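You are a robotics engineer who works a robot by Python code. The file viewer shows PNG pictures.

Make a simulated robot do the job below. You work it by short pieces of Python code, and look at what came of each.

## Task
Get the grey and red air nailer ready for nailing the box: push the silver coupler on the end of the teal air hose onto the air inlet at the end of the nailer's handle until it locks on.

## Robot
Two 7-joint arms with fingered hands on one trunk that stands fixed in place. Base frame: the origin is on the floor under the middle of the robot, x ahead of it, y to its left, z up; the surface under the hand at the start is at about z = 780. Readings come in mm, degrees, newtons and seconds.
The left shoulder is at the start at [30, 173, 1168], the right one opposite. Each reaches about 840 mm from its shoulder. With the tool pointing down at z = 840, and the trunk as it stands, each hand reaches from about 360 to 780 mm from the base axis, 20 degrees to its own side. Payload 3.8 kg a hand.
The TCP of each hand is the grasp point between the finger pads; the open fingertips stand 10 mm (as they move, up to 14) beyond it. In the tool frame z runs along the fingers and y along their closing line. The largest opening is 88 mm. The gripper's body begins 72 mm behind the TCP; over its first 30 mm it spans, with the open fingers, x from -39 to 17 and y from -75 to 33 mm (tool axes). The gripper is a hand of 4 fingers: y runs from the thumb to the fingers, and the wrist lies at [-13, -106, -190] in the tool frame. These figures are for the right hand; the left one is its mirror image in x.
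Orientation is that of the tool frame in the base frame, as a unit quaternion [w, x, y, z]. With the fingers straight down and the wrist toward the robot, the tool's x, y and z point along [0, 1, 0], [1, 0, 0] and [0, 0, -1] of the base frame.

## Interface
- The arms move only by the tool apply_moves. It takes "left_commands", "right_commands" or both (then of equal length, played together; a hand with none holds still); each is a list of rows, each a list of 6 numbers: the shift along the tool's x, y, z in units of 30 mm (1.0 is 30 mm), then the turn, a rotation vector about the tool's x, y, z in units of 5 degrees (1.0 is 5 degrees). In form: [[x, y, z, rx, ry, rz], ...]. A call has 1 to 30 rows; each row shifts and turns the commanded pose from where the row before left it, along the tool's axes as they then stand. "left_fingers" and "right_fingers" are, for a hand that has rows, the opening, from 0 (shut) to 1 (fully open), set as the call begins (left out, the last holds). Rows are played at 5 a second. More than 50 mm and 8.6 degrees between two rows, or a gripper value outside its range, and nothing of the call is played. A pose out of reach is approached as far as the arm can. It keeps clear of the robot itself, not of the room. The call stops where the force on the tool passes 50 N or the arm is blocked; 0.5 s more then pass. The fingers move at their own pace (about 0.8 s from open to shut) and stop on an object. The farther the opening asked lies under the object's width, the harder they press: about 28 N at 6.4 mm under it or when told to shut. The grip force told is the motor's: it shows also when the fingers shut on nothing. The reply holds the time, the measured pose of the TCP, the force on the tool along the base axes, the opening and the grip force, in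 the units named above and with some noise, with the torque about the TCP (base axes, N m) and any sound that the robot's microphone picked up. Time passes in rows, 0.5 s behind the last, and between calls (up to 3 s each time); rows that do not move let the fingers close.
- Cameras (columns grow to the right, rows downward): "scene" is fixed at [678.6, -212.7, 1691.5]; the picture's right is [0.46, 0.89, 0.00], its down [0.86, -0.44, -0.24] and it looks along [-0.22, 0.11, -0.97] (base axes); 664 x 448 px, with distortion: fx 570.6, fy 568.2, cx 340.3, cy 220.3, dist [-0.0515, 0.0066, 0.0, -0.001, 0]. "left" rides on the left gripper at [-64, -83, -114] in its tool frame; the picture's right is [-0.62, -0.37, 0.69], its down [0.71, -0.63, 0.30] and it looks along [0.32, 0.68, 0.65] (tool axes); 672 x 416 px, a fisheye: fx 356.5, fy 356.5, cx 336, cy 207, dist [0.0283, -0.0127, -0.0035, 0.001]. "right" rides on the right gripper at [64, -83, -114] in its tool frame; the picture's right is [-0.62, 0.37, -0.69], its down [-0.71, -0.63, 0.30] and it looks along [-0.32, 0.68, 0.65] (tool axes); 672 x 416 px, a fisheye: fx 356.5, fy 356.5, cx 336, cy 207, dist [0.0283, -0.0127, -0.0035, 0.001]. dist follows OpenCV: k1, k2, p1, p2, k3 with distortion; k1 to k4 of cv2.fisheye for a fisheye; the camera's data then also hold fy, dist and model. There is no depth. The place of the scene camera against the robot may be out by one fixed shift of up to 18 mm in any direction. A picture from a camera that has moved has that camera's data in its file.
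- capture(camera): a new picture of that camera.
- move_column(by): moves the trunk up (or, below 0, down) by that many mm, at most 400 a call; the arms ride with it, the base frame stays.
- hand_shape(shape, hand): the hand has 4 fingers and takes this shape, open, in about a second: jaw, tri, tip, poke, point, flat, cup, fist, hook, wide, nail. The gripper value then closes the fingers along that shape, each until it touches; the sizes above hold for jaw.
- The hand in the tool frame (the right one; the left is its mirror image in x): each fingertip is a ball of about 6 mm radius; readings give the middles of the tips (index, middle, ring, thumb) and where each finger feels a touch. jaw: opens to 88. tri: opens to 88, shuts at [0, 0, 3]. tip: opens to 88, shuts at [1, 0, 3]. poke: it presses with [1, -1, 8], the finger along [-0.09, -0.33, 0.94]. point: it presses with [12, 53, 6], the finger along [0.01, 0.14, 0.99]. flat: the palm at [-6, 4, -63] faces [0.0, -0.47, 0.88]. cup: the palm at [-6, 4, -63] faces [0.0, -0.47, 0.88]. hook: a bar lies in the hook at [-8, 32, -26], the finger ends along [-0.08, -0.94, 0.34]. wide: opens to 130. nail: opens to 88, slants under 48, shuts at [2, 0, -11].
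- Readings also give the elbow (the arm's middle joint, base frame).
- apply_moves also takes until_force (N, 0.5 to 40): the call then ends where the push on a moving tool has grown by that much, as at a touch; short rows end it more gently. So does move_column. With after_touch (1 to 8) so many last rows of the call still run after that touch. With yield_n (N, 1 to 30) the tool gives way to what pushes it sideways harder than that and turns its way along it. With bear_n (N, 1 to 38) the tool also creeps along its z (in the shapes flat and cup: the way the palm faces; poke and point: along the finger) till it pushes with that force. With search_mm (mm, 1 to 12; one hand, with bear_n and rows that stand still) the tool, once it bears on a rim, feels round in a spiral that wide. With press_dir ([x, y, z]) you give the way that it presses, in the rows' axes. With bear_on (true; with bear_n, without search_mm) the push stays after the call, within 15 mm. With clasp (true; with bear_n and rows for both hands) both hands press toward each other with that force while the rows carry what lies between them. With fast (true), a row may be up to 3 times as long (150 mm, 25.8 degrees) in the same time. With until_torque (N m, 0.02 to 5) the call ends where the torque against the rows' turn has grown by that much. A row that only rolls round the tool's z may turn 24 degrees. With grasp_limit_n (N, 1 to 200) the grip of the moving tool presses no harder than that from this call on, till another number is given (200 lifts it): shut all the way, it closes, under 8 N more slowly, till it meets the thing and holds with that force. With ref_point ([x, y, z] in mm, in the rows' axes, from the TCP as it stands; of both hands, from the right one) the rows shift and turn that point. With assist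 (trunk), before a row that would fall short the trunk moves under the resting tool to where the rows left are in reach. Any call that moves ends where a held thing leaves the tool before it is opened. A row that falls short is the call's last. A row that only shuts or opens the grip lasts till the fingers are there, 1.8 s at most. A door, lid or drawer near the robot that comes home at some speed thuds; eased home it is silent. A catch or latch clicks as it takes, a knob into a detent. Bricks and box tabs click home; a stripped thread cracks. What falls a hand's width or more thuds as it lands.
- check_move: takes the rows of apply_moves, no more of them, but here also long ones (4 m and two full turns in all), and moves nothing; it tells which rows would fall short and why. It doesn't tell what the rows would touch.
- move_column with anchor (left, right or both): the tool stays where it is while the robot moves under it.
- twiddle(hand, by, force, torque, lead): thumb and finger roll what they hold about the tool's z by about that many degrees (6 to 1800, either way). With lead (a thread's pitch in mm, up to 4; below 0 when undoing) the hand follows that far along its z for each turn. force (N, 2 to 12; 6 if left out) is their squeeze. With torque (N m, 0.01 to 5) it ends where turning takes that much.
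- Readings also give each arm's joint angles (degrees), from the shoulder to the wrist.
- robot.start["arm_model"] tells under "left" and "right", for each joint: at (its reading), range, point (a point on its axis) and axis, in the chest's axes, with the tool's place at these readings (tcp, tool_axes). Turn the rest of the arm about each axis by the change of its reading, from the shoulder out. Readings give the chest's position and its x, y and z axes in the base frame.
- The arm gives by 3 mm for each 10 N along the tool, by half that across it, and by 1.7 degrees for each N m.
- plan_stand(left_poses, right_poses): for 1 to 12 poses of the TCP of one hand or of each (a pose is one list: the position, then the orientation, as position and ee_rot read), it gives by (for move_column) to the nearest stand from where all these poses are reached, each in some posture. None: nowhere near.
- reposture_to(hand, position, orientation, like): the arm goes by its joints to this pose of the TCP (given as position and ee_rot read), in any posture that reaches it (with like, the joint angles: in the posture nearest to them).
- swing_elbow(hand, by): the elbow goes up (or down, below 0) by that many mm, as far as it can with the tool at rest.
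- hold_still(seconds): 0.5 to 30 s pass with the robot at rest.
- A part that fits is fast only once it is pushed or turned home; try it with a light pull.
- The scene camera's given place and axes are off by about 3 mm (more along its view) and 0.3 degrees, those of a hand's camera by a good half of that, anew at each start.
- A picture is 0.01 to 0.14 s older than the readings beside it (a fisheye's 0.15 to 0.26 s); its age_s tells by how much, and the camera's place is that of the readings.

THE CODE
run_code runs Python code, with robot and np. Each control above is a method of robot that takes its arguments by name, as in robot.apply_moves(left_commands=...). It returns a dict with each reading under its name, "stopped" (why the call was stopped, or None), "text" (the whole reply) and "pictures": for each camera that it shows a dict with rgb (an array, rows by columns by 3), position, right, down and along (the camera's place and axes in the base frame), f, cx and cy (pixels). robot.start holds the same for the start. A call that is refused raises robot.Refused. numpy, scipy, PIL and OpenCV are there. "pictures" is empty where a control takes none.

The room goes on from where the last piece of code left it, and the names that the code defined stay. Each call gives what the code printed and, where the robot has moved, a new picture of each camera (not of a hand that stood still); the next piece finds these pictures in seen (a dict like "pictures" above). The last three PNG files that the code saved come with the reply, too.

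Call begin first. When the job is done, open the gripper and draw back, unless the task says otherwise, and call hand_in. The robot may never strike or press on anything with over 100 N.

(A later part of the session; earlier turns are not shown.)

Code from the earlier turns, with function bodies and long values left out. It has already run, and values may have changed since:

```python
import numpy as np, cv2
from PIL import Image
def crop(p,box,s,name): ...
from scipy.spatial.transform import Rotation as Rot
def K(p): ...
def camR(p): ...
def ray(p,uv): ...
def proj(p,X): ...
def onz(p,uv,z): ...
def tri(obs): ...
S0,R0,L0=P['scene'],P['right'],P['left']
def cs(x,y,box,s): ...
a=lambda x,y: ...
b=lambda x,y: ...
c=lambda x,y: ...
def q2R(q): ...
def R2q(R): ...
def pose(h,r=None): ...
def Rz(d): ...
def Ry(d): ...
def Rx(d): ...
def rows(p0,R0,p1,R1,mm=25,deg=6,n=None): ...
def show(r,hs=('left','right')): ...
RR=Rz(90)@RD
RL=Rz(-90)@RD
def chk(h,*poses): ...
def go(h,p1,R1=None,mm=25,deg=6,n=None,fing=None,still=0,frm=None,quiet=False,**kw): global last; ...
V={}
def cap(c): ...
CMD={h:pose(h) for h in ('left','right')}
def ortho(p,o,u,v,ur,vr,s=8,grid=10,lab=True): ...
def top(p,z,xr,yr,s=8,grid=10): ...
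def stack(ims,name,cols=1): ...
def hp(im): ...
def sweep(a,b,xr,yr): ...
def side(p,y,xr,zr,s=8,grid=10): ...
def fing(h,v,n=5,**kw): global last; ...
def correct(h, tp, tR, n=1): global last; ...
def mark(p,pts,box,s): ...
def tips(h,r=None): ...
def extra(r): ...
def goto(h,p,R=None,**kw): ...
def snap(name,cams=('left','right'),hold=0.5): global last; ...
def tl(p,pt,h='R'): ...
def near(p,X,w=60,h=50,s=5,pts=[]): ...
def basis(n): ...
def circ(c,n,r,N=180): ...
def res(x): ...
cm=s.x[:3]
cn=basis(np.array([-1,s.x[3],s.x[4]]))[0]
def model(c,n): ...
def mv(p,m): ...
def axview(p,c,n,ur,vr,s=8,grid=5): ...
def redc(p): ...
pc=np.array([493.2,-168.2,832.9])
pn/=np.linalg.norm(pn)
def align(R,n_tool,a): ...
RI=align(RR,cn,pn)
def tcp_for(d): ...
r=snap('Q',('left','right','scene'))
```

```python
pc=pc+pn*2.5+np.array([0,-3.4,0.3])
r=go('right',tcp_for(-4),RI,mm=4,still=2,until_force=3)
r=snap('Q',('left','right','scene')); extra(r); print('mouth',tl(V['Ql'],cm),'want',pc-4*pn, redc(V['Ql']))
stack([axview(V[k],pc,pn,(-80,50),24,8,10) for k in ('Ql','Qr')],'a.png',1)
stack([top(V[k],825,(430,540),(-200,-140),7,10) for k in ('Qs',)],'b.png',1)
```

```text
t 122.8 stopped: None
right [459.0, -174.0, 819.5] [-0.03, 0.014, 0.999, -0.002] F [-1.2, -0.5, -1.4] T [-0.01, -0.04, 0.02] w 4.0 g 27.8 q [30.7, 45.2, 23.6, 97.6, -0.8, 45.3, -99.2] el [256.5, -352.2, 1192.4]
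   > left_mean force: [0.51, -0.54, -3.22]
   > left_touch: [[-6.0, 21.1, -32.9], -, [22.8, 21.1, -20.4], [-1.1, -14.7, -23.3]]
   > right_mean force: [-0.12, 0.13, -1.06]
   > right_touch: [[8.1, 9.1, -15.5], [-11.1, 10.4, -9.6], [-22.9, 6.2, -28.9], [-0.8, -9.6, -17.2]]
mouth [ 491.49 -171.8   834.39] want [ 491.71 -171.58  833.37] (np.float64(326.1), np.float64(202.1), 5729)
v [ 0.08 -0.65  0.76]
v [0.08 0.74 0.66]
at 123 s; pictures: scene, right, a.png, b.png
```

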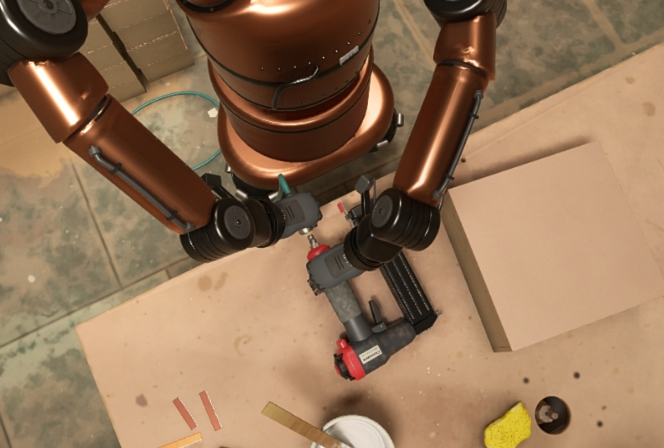

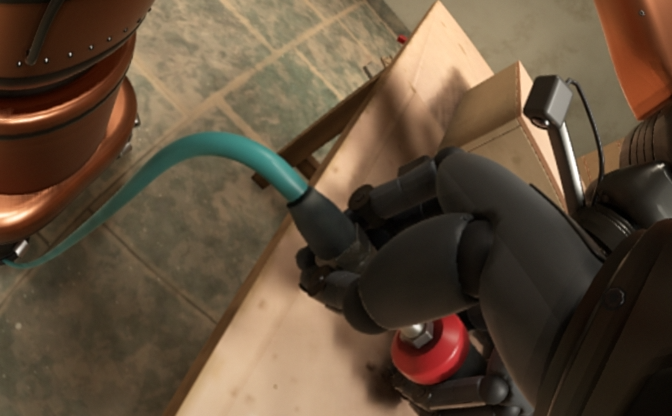

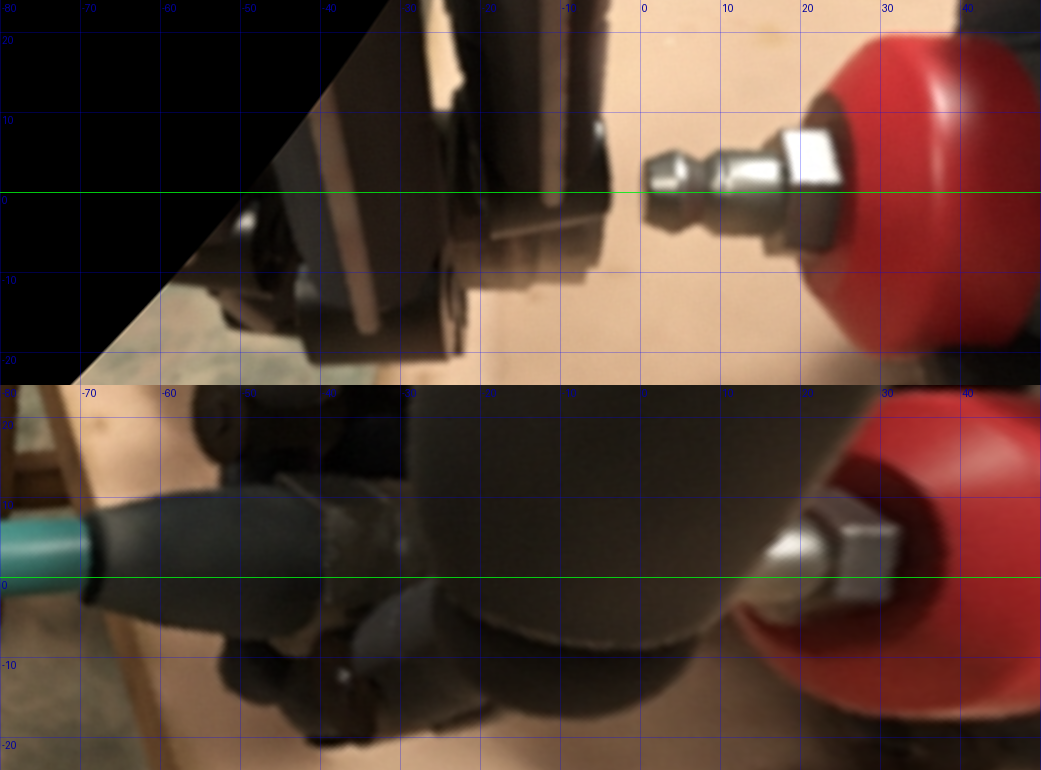

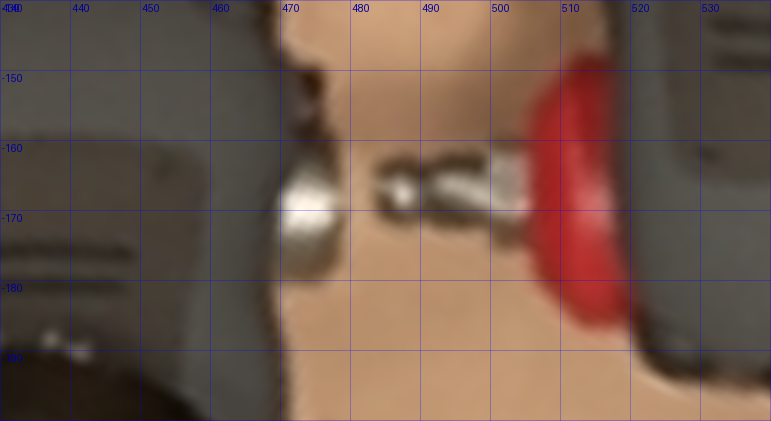

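```python
def depth(): 
    p,R=pose('right'); m=p+R@cm; d=(m-pc)@pn; return round(d,1),(m-pc-d*pn)
r=go('right',CMD['right'][0]+pn*19,RI,mm=1.5,until_force=6); extra(r); print(depth())
r=snap('Q',('left','right','scene')); show(r); extra(r); print(depth(), redc(V['Ql']))
stack([axview(V[k],pc,pn,(-70,60),24,8,10) for k in ('Ql','Qr')],'a.png',1)
stack([top(V[k],825,(430,540),(-200,-140),7,10) for k in ('Qs',)],'b.png',1)
```

```text
t 126.3 stopped: None
right [480.2, -173.0, 817.2] [-0.029, 0.013, 0.999, -0.003] F [-0.8, 2.0, 0.4] T [-0.03, -0.09, 0.0] w 4.2 g 27.9 q [29.1, 47.9, 23.1, 92.2, -1.3, 47.7, -98.5] el [261.6, -345.6, 1181.1]
   > left_touch: [[-3.8, 20.3, -33.1], -, [25.3, 19.2, -21.4], [-0.2, -15.0, -23.7]]
   > right_touch: [[8.0, 9.1, -15.6], [-12.8, 11.1, -10.2], [-22.7, 5.4, -28.2], [0.5, -9.1, -17.4]]
(np.float64(17.0), array([0.13, 1.11, 1.01]))
t 126.8 stopped: None
left [555.1, -166.7, 792.8] [-0.004, 1.0, 0.001, -0.003] F [0.8, -1.5, -5.3] T [0.19, 0.06, -0.09] w 12.8 g 28.0 q [-3.2, 85.2, 44.0, 51.9, -37.5, 49.0, -56.7] el [352.1, 133.8, 1055.5]
right [480.1, -173.0, 817.1] [-0.029, 0.013, 0.999, -0.003] F [-0.8, 1.2, -0.3] T [-0.01, -0.07, 0.03] w 4.2 g 28.1 q [29.1, 47.9, 23.1, 92.2, -1.3, 47.7, -98.5] el [261.6, -345.6, 1181.1]
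   > left_mean force: [1.52, -1.64, -4.79]
   > left_touch: [[-4.2, 20.6, -33.4], -, [24.4, 19.5, -20.4], [0.4, -14.6, -23.8]]
   > right_mean force: [-0.23, 0.81, -0.01]
   > right_touch: [[7.9, 8.7, -14.7], [-12.1, 11.3, -9.1], [-22.7, 6.1, -29.3], [0.2, -9.3, -17.0]]
(np.float64(16.9), array([0.11, 1.11, 0.9 ])) (np.float64(328.5), np.float64(200.5), 3633)
v [ 0.08 -0.65  0.76]
v [0.08 0.74 0.67]
at 127 s; pictures: scene, right, a.png, b.png
```

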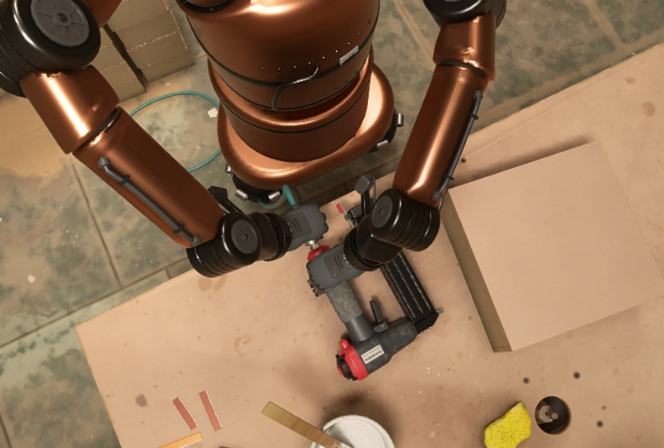

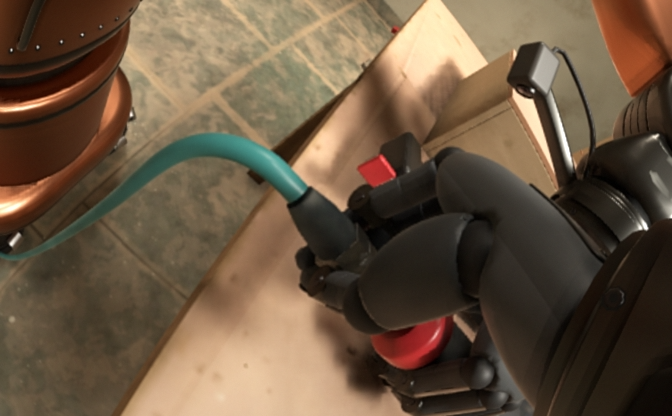

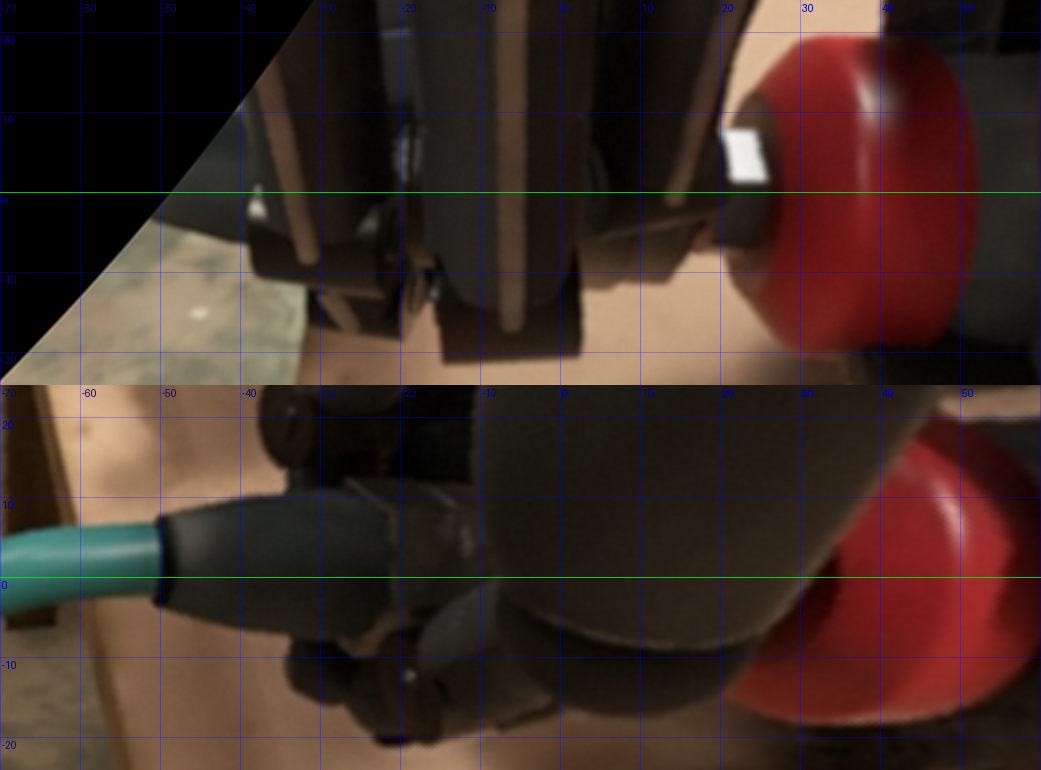

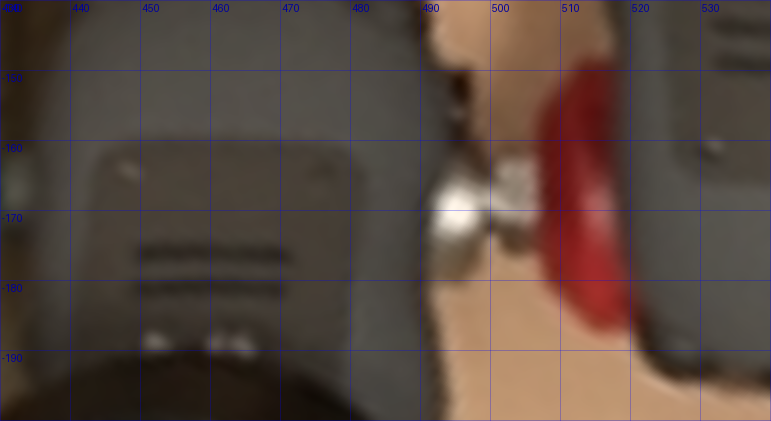

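```python
r=go('right',CMD['right'][0]+pn*8,RI,mm=0.8,until_force=15); show(r,('left',)); extra(r); print(depth())
r=snap('Q',('left','right','scene')); extra(r); print(depth(), redc(V['Ql']))
stack([axview(V[k],pc,pn,(-70,60),24,8,10) for k in ('Ql','Qr')],'a.png',1)
stack([top(V[k],825,(430,540),(-200,-140),7,10) for k in ('Qs',)],'b.png',1)
```

```text
t 129.4 stopped: None
right [482.3, -172.2, 815.7] [-0.027, 0.007, 1.0, -0.002] F [-9.7, 1.2, 3.1] T [-0.04, -0.67, 0.28] w 4.2 g 28.0 q [28.7, 48.6, 23.2, 90.8, -1.7, 48.6, -98.8] el [268.9, -344.4, 1178.8]
t 129.4 stopped: None
left [555.3, -165.7, 793.5] [-0.003, 1.0, 0.003, -0.003] F [8.6, -1.8, -5.4] T [0.15, 0.23, -0.03] w 12.7 g 28.0 q [-3.2, 85.5, 44.1, 51.1, -37.4, 49.4, -56.9] el [347.8, 132.1, 1055.7]
   > left_touch: [[-4.4, 21.2, -33.0], -, [24.8, 20.5, -21.7], [0.1, -14.5, -25.1]]
   > right_touch: [[9.1, 8.4, -14.4], [-11.6, 11.0, -9.9], [-23.1, 5.9, -29.3], [-1.5, -5.3, -4.8]]
   > heard: snap
(np.float64(19.1), array([ 0.01,  2.29, -0.11]))
   > left_mean force: [8.12, -1.84, -6.32]
   > left_touch: [[-3.2, 22.1, -32.5], -, [25.6, 20.1, -20.9], [0.2, -14.9, -23.7]]
   > right_mean force: [-10.24, 0.51, 3.59]
   > right_touch: [[7.5, 7.7, -14.1], [-11.9, 10.9, -9.9], [-23.5, 6.2, -29.5], [-2.0, -5.1, -4.3]]
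(np.float64(19.1), array([ 0.  ,  2.29, -0.21])) (np.float64(328.3), np.float64(203.9), 3783)
v [ 0.08 -0.65  0.76]
v [0.08 0.74 0.67]
at 130 s; pictures: scene, right, a.png, b.png
```

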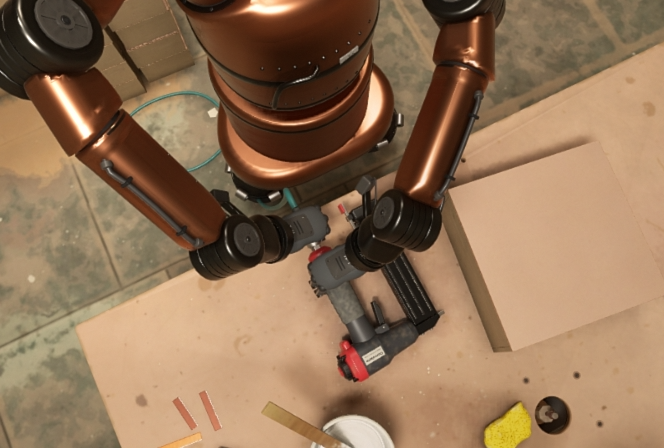

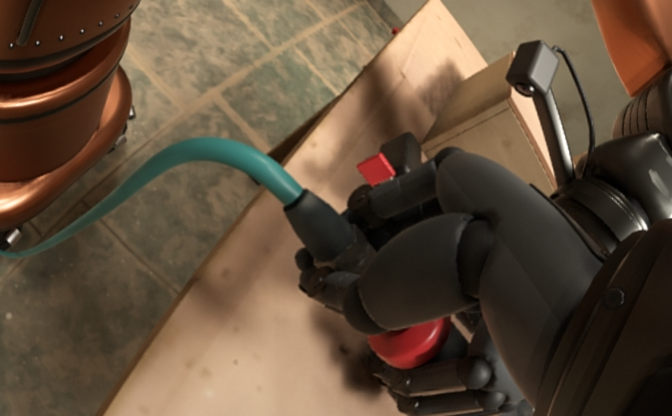

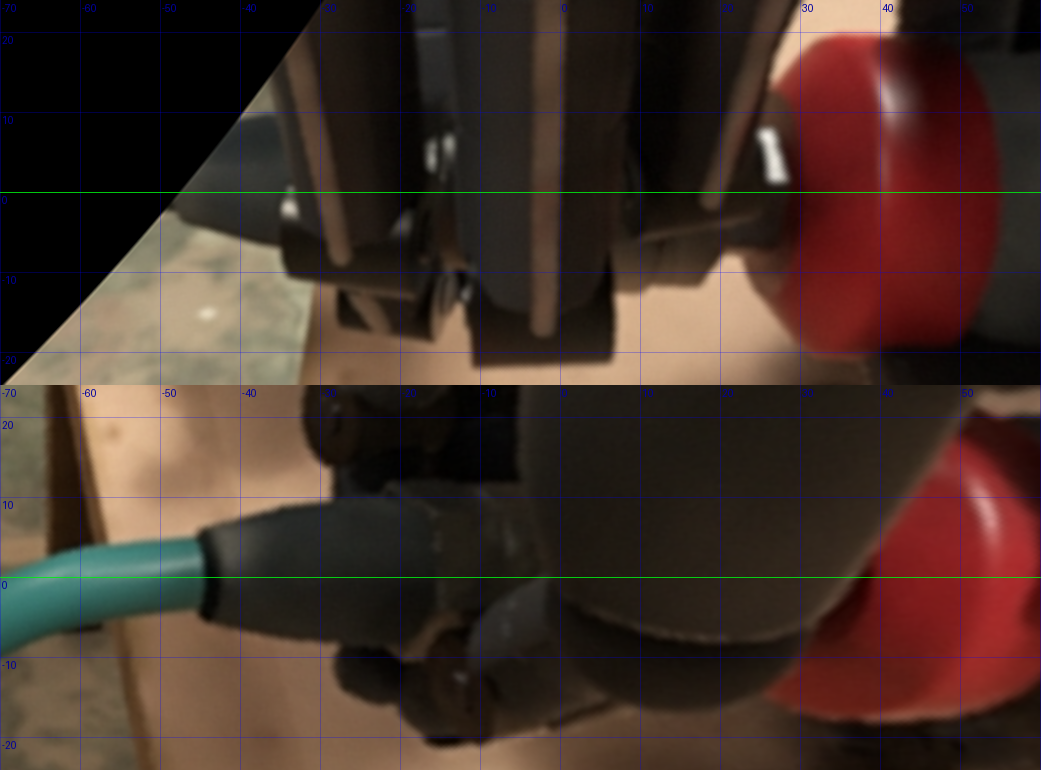

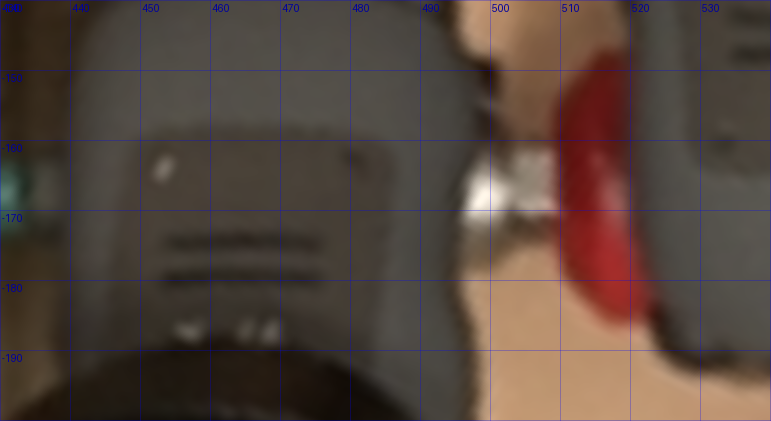

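```python
r=go('right',CMD['right'][0]-pn*6,RI,mm=1,still=3); extra(r); print(depth())
r=go('right',CMD['right'][0]-pn*9,RI,mm=0.8,until_force=6); extra(r); print(depth())
r=snap('Q',('left','right','scene')); extra(r); print(depth(), redc(V['Ql']))
stack([axview(V[k],pc,pn,(-70,60),24,8,10) for k in ('Ql','Qr')],'a.png',1)
stack([top(V[k],825,(430,540),(-200,-140),7,10) for k in ('Qs',)],'b.png',1)
```

```text
t 131.9 stopped: None
right [480.3, -174.1, 817.7] [-0.027, 0.009, 1.0, -0.003] F [-0.3, 1.5, 0.2] T [-0.05, -0.41, 0.2] w 4.2 g 27.9 q [29.0, 48.1, 23.2, 91.6, -1.5, 48.1, -98.6] el [265.5, -346.2, 1178.1]
   > left_mean force: [2.31, -0.67, -3.94]
   > left_touch: [[-4.8, 21.5, -33.7], -, [24.8, 19.7, -21.5], [-0.5, -15.3, -23.3]]
   > right_mean force: [-0.93, 1.86, 0.7]
   > right_touch: [[7.9, 8.9, -14.8], [-10.8, 10.2, -10.4], [-23.3, 6.5, -29.5], [-1.9, -6.1, -5.2]]
(np.float64(16.9), array([0.19, 0.27, 1.64]))
t 133.9 stopped: stopped in row 7 (right hand): the force on the tool changed by as much as was asked; the commanded pose now lies on the row's line, as far along as the tool got
right [479.1, -173.0, 816.5] [-0.024, 0.01, 1.0, -0.003] F [1.2, 0.5, -2.0] T [-0.01, -0.21, 0.15] w 4.2 g 27.8 q [29.2, 47.8, 23.3, 92.4, -1.6, 47.5, -98.9] el [262.5, -348.9, 1184.0]
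   > left_touch: [[-4.1, 20.7, -33.6], -, [24.8, 20.6, -20.7], [-0.5, -14.8, -24.1]]
   > right_touch: [[7.8, 9.0, -14.5], [-12.0, 10.6, -10.0], [-22.8, 5.5, -28.8], [-1.7, -4.7, -5.1]]
   > stopped in row 7 (right hand): the force on the tool changed by as much as was asked; the commanded pose now lies on the row's line, as far along as the tool got
(np.float64(15.7), array([0.07, 1.29, 0.5 ]))
   > left_mean force: [-1.82, -0.42, 0.12]
   > left_touch: [[-3.7, 21.6, -33.1], -, [25.2, 19.6, -21.7], [-0.3, -14.8, -23.8]]
   > right_mean force: [-0.31, -0.14, -2.32]
   > right_touch: [[8.6, 8.2, -13.6], [-11.6, 11.1, -9.8], [-23.4, 6.0, -29.0], [-2.1, -5.5, -6.3]]
(np.float64(15.8), array([0.04, 1.23, 0.26])) (np.float64(328.4), np.float64(202.5), 3732)
v [ 0.08 -0.65  0.76]
v [0.08 0.74 0.66]
at 134 s; pictures: scene, right, left, a.png, b.png
```

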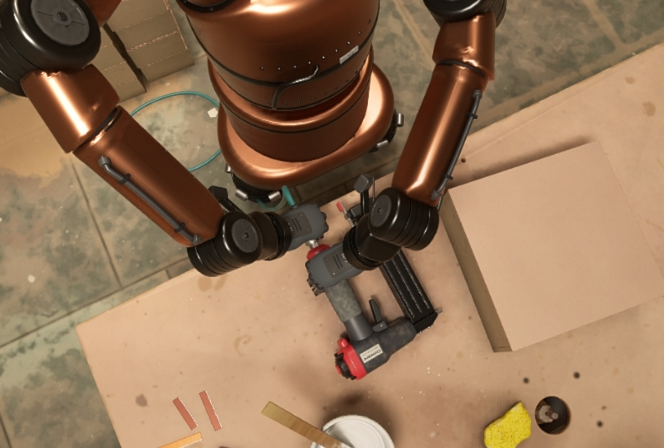

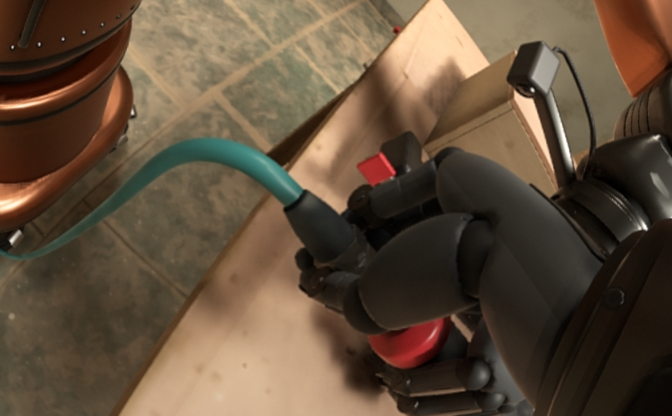

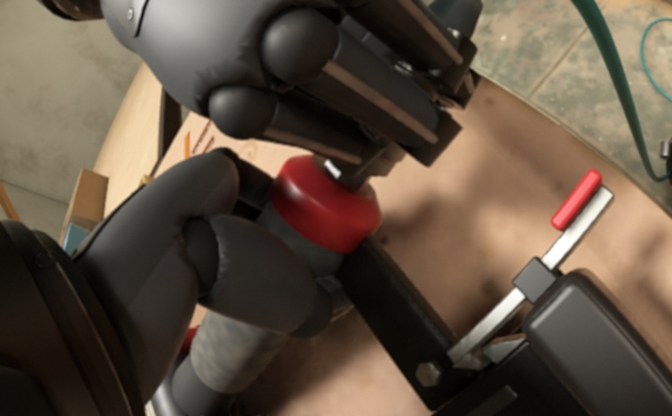

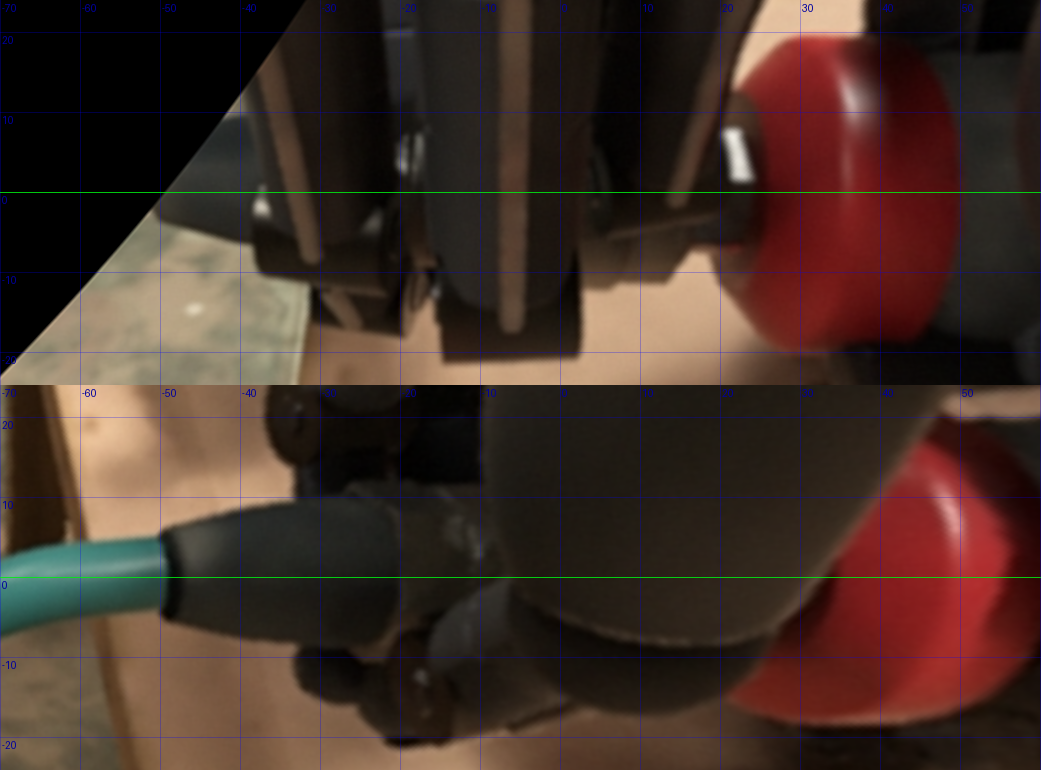

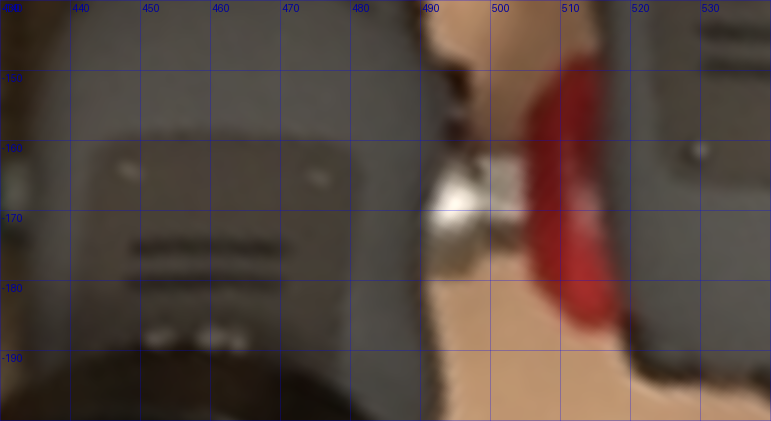

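```python
for v in (0.12,0.25,0.4,0.55):
    r=fing('right',v,2); print('   ',r['right_wrist_force'],r['left_wrist_force'],r.get('right_touch'), [l for l in r['text'].split('\n') if 'heard' in l])
p,R=pose('right')
r=goto('right',p+[-4,-2,45],RI,mm=5,until_force=5); extra(r)
r=snap('Q',('left','right','scene')); extra(r); print(redc(V['Ql']))
stack([axview(V[k],pc,pn,(-70,60),24,8,10) for k in ('Ql','Qr')],'a.png',1)
```

```text
0.12 11.0 0.0 [[6.9, 4.2, 1.1], [-8.3, 1.0, 0.1], [-20.5, -2.8, -55.2], [-0.8, -8.7, -0.5]] None
    [-2.3, -0.4, -1.8] [0.3, -1.3, -0.3] [None, [-10.7, 4.3, -5.2], [-22.9, 6.0, -27.3], [-2.7, -6.9, -8.9]] []
0.25 21.7 0.1 [[7.6, 16.7, 2.9], [-6.6, 17.3, 2.4], [-20.8, -5.9, -46.9], [0.3, -18.2, 2.5]] None
    [0.2, 0.1, 0.8] [0.3, 0.4, -2.4] [None, None, [-23.6, 6.1, -25.0], None] []
0.4 33.2 0.0 [[7.2, 23.5, 2.6], [-6.0, 23.3, 2.6], [-21.2, -5.5, -45.8], [-0.3, -23.9, 2.9]] None
    [0.5, 0.2, 2.9] [-0.6, 1.1, -4.1] [None, None, [-22.9, 8.6, -25.1], None] []
0.55 48.7 0.0 [[7.7, 30.0, 2.9], [-6.5, 30.0, 3.0], [-22.6, -6.4, -45.5], [-0.2, -31.1, 2.9]] None
    [0.5, -0.8, 1.1] [-1.0, -0.5, -3.9] [None, None, [-23.7, 8.0, -25.7], None] []
t 141.9 stopped: None
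right [474.4, -176.6, 860.9] [-0.031, 0.015, 0.999, -0.001] F [-0.2, -0.3, 0.2] T [-0.01, -0.02, 0.01] w 48.7 g 0.0 q [29.0, 42.2, 24.6, 93.5, 0.0, 51.6, -96.4] el [250.2, -343.2, 1207.4]
   > left_touch: [[-6.8, 20.6, -32.7], -, [26.2, 22.7, -20.9], [-1.1, -14.1, -23.7]]
   > left_mean force: [-0.2, -0.87, -1.22]
   > left_touch: [[-6.9, 20.6, -32.6], -, [26.1, 21.8, -21.2], [-1.6, -14.5, -24.4]]
   > right_mean force: [0.11, 0.14, -0.22]
(np.float64(324.6), np.float64(203.9), 4805)
v [ 0.08 -0.64  0.76]
v [0.07 0.85 0.53]
at 142 s; pictures: scene, right, a.png
```

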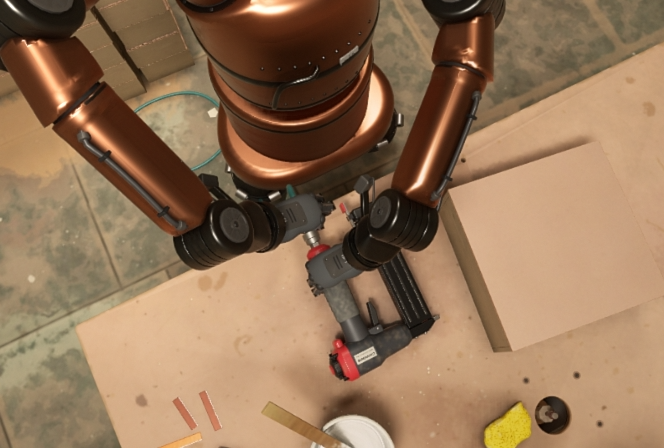

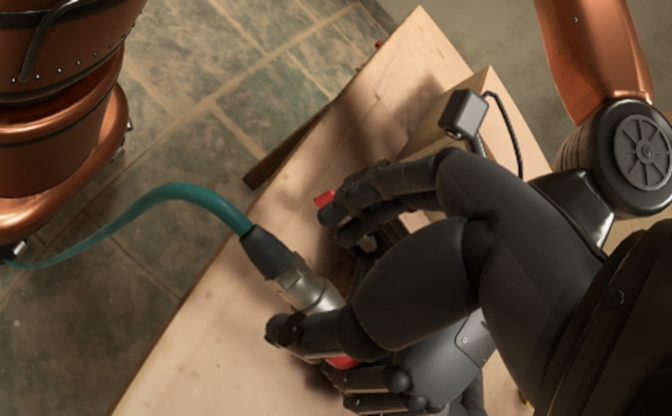

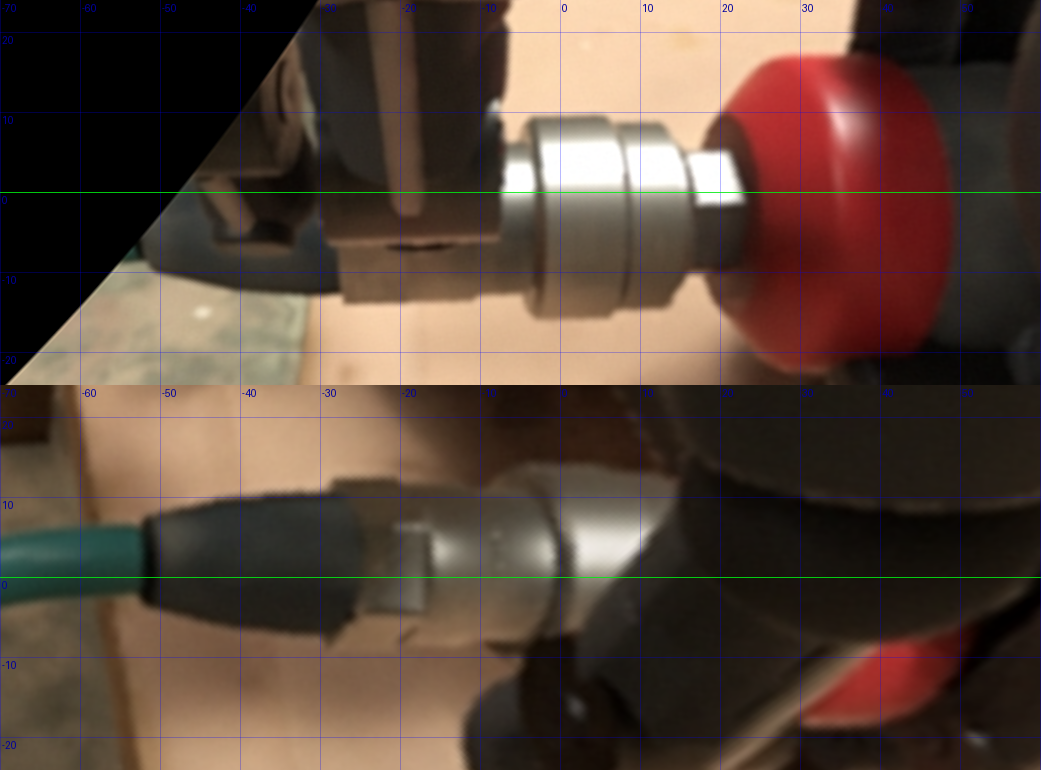

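```python
r=go('right',[465,-215,880],RR,mm=12)
r=go('right',[505,-300,860],RR,mm=15,still=1)
p,R=pose('left')
r=goto('left',p+[0,0,-2.5],R,mm=1,until_force=3); extra(r)
ims=[]
for w in (15,19,23,27,31,35,42,52):
    r=fing('left',w/88,3); print('   ',r['left_mean force'],r.get('left_touch'), [l for l in r['text'].split('\n') if 'heard' in l],r['left_position'])
    ims.append(mark(cap('left'),[],(220,20,672,416),0.7))
stack(ims,'a.png',4)
```

```text
t 143.7 stopped: None
right [465.1, -214.2, 879.4] [0.0, 0.003, 1.0, 0.002] F [0.8, 0.1, 1.0] T [0.01, -0.03, -0.01] w 48.7 g 0.1 q [35.0, 37.8, 26.8, 95.3, 1.0, 53.6, -103.1] el [222.8, -362.3, 1222.5]
t 145.7 stopped: None
right [505.1, -298.6, 857.9] [0.0, 0.003, 1.0, 0.001] F [-0.1, -0.7, 0.1] T [-0.02, 0.03, 0.01] w 48.7 g 0.0 q [37.8, 47.5, 24.5, 73.8, -1.7, 67.2, -108.8] el [241.7, -377.3, 1171.0]
t 146.8 stopped: None
left [552.5, -167.1, 789.0] [-0.006, 1.0, -0.003, -0.003] F [0.4, -0.1, -2.1] T [0.16, 0.04, -0.13] w 13.2 g 27.7 q [-3.2, 85.5, 43.8, 52.0, -37.7, 48.9, -57.0] el [355.4, 133.2, 1056.0]
   > left_touch: [[-5.2, 21.1, -33.0], -, [24.9, 20.1, -22.1], [-0.4, -15.5, -23.3]]
0.17045454545454544 15.6 0.0 [[-3.2, 7.4, 0.2], [9.4, 3.5, -0.6], [22.9, 9.3, -3.5], [1.1, -9.7, 0.2]] None
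    [-1.04, -0.31, -7.4] [[-4.0, 19.7, -22.7], None, [25.1, 20.0, -19.3], [-0.1, -14.7, -21.9]] [] [552.9, -167.3, 788.9]
0.2159090909090909 16.8 0.0 [[-3.2, 7.4, 0.2], [9.2, 6.1, -1.0], [22.5, 10.1, -3.4], [0.1, -8.3, -1.2]] None
    [-0.58, -0.58, -6.44] [[-3.8, 19.2, -21.5], None, [25.2, 19.8, -18.5], [0.4, -14.6, -19.9]] [] [553.1, -167.2, 786.2]
0.26136363636363635 21.0 0.0 [[-2.8, 9.7, 0.1], [8.8, 9.3, -0.4], [23.1, 9.9, -3.0], [-0.2, -8.3, -1.2]] None
    [0.12, -0.76, -1.64] [[-2.9, 19.6, -19.0], None, [24.9, 20.9, -16.5], [-2.7, -10.8, 6.7]] [] [552.7, -167.4, 785.8]
0.3068181818181818 28.5 15.2 [[-6.1, 22.1, 3.6], [8.6, 18.1, 3.3], [23.2, 19.9, 1.0], [0.4, -16.6, 2.1]] None
    [0.21, -0.97, 2.98] [[-8.8, 23.6, 10.4], [9.4, 13.7, -0.8], [23.5, 17.7, -3.0], [-0.7, -16.1, -6.1]] [] [553.0, -169.4, 791.5]
0.3522727272727273 29.3 0.0 [[-4.8, 18.7, 2.2], [9.7, 18.6, 3.2], [23.0, 22.9, 0.0], [0.1, -16.2, 1.3]] None
    [-0.04, 0.21, 2.79] [[-6.9, 19.1, 5.2], [7.9, 15.6, 5.8], None, [-0.4, -14.3, -5.6]] [] [551.4, -167.1, 788.4]
0.3977272727272727 31.7 0.1 [[-5.4, 22.2, 2.2], [8.8, 22.6, 3.0], [23.0, 24.6, 0.7], [-0.6, -17.1, 1.4]] None
    [-0.28, 0.3, 1.54] [None, [7.4, 21.5, 10.2], None, [-0.5, -13.8, -5.1]] [] [552.4, -166.8, 789.6]
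0.4772727272727273 42.8 0.1 [[-4.3, 28.9, 4.0], [8.4, 28.6, 3.2], [22.9, 27.1, 1.5], [0.3, -28.2, 2.3]] None
    [-0.16, 0.61, 2.74] [[-8.4, 29.7, 10.5], [7.1, 27.9, 10.6], None, None] [] [552.9, -164.8, 790.9]
0.5909090909090909 54.0 0.1 [[-5.2, 32.4, 2.6], [9.0, 33.9, 2.9], [22.5, 32.0, 0.5], [0.2, -32.7, 2.5]] None
    [0.29, 0.83, 2.77] [None, [8.0, 33.7, 10.7], None, None] [] [552.9, -166.3, 791.0]
at 159 s; pictures: scene, right, left, a.png
```

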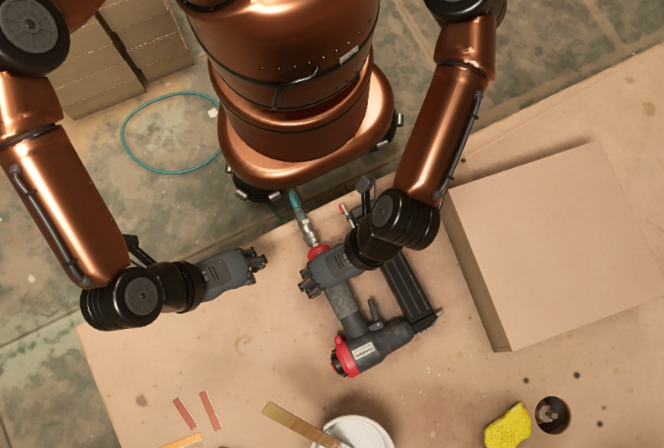

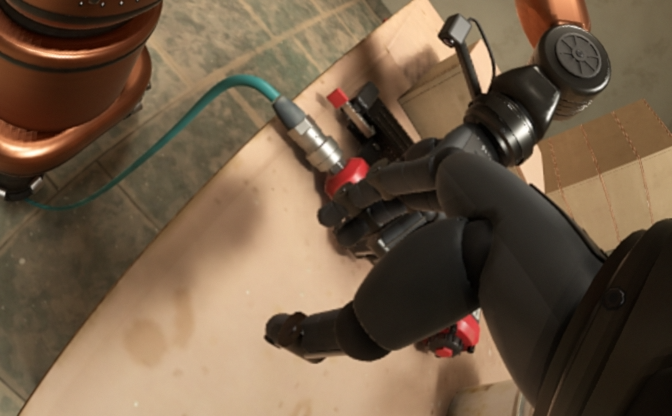

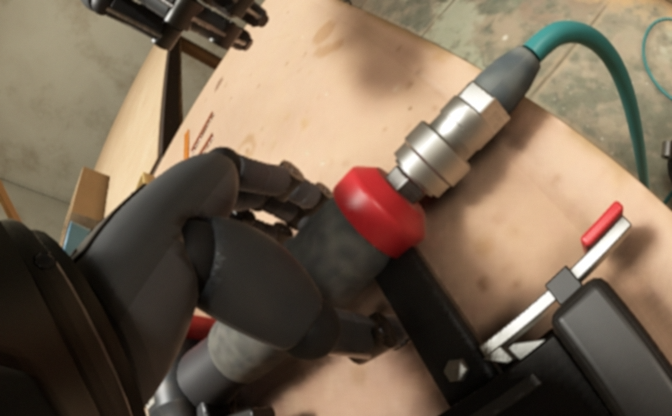

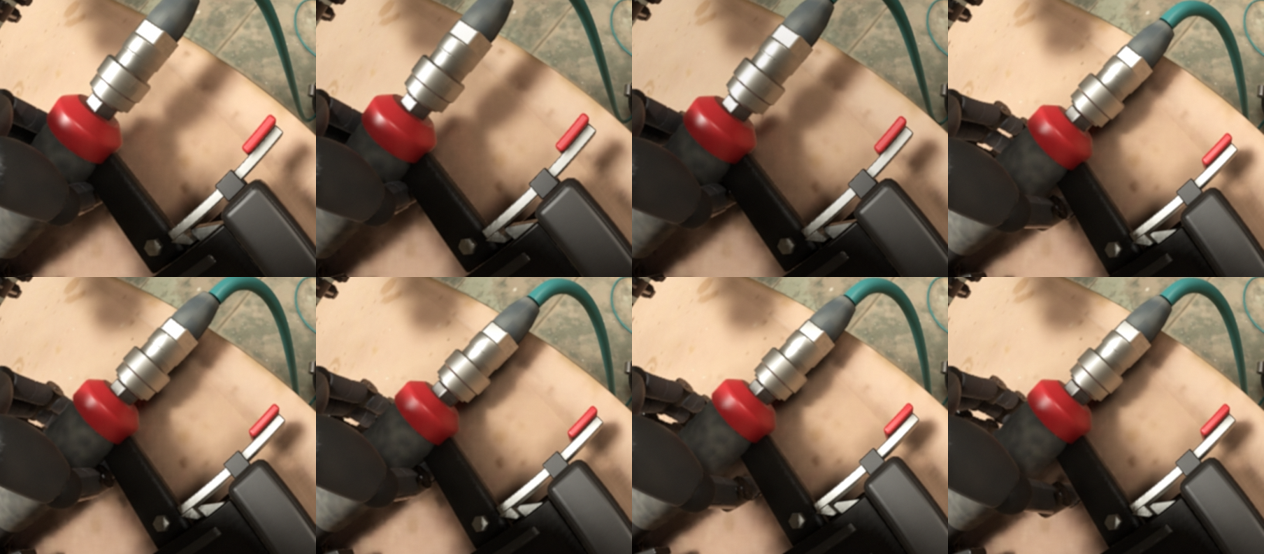

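```python
p,R=pose('left')
r=goto('left',p+[3,-1,6],RL,mm=2,fing=0.78,still=1); extra(r)
r=go('left',[557,-167.5,850],RL,mm=6,until_force=5); extra(r)
if not r['stopped']:
    r=go('left',[545,-140,900],RL,mm=15,still=1,fing=1.0); extra(r)
    r=snap('Z',('left','right'))
    stack([top(V[k],804,(430,560),(-200,-135),8) for k in ('Zl','Zr')],'a.png',1)
    r=go('left',[480,-40,1000],RL,mm=20,still=1)
    r=go('right',[470,-360,960],RR,mm=20,still=1,fing=1.0)
    r=snap('Y',('left','right','scene'),hold=3); extra(r)
    stack([Image.fromarray(S0['rgb']),Image.fromarray(V['Ys']['rgb'])],'b.png',2)
    stack([top(p_,805,(410,730),(-240,-20),2.1,20) for p_ in (S0,V['Ys'])],'c.png',2)
```

```text
t 160.9 stopped: None
left [555.6, -168.4, 797.3] [-0.003, 1.0, 0.0, -0.001] F [0.5, 0.5, -0.1] T [0.02, -0.03, 0.0] w 69.7 g 0.1 q [-3.7, 85.4, 44.1, 50.7, -37.2, 49.7, -57.1] el [348.1, 132.8, 1056.9]
t 163.4 stopped: None
left [557.7, -167.8, 849.4] [-0.003, 1.0, 0.0, -0.001] F [-1.0, 0.3, -0.1] T [0.01, 0.01, -0.01] w 69.7 g 0.0 q [-5.0, 80.1, 44.8, 51.9, -35.5, 53.2, -54.8] el [348.5, 136.7, 1087.6]
t 164.6 stopped: None
left [543.5, -140.6, 899.0] [-0.003, 1.0, 0.001, -0.001] F [0.1, -0.3, 0.1] T [-0.01, -0.01, -0.03] w 82.1 g 0.0 q [-1.4, 71.0, 45.7, 61.7, -34.0, 53.6, -51.9] el [342.1, 169.7, 1130.9]
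t 167.4 stopped: None
left [479.2, -40.7, 1000.4] [-0.003, 1.0, 0.0, -0.001] F [-0.1, 1.0, -0.1] T [0.01, 0.02, -0.03] w 82.1 g 0.2 q [15.3, 48.6, 55.0, 87.2, -28.3, 55.0, -49.0] el [282.1, 277.2, 1213.0]
t 169.4 stopped: None
right [469.8, -358.5, 959.4] [0.0, 0.003, 1.0, 0.001] F [-0.2, -0.1, 0.1] T [0.01, -0.03, 0.0] w 82.5 g 0.0 q [42.9, 36.8, 26.1, 70.4, 0.8, 81.7, -110.6] el [201.9, -381.0, 1220.6]
   > left_mean force: [0.04, -0.06, 0.22]
   > right_mean force: [0.17, 0.01, -0.04]
at 172 s; pictures: scene, right, left, a.png, b.png, c.png
```

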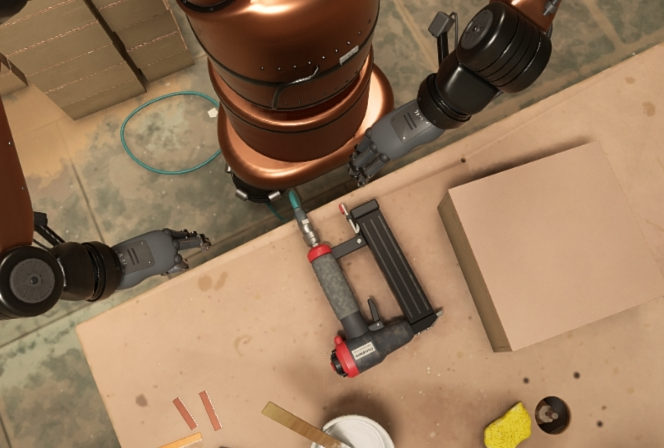

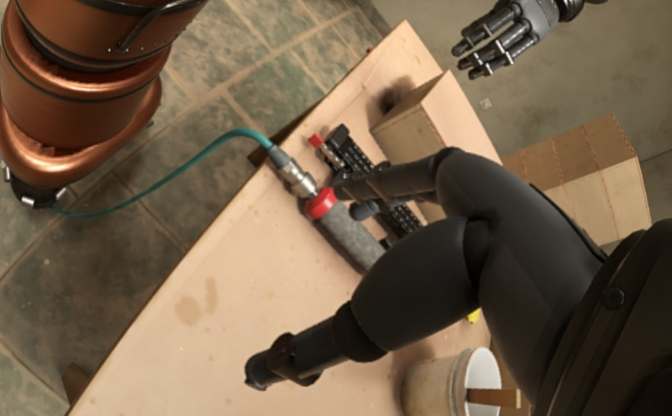

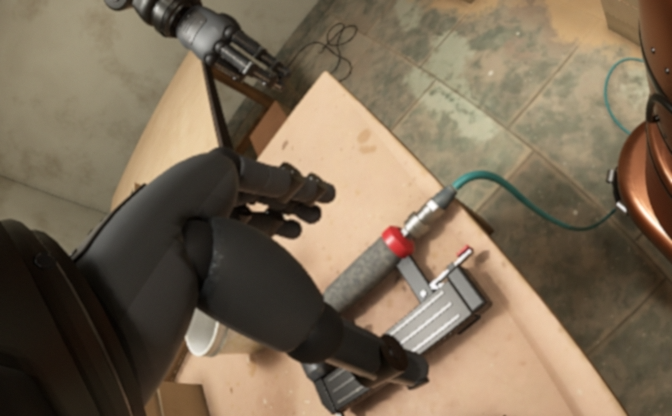

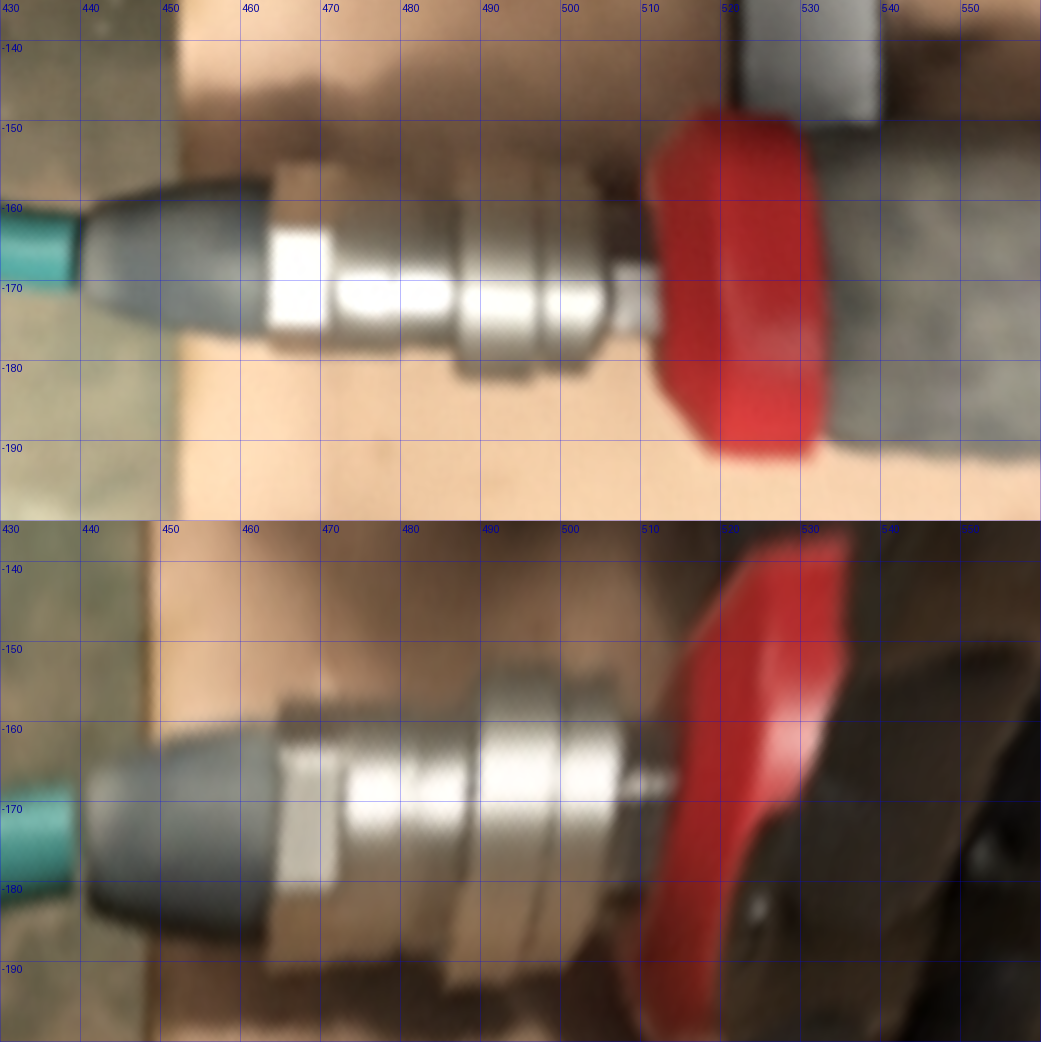

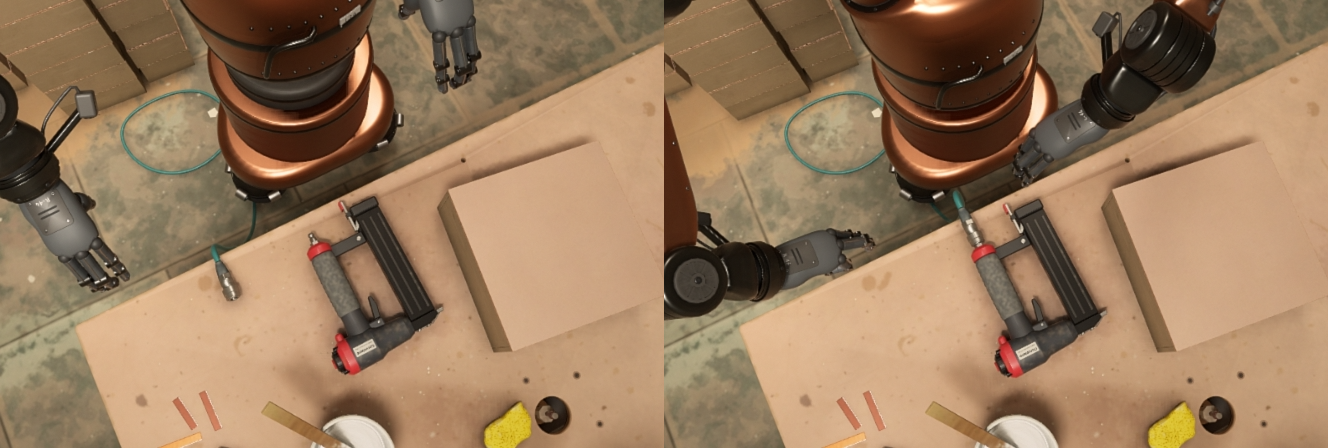

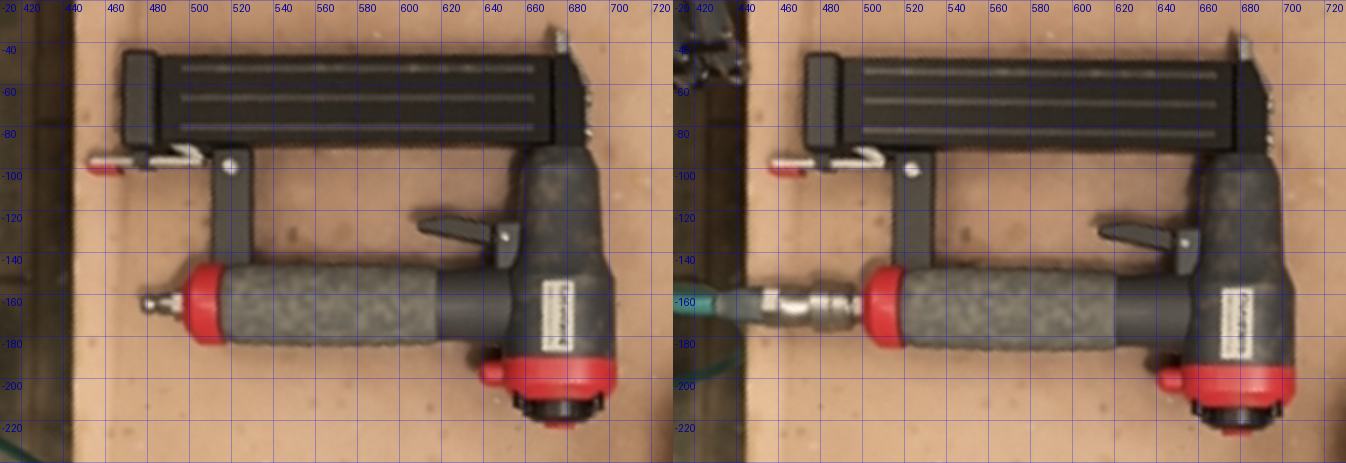

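Request:
hand_in()

```text
Handed in.
```

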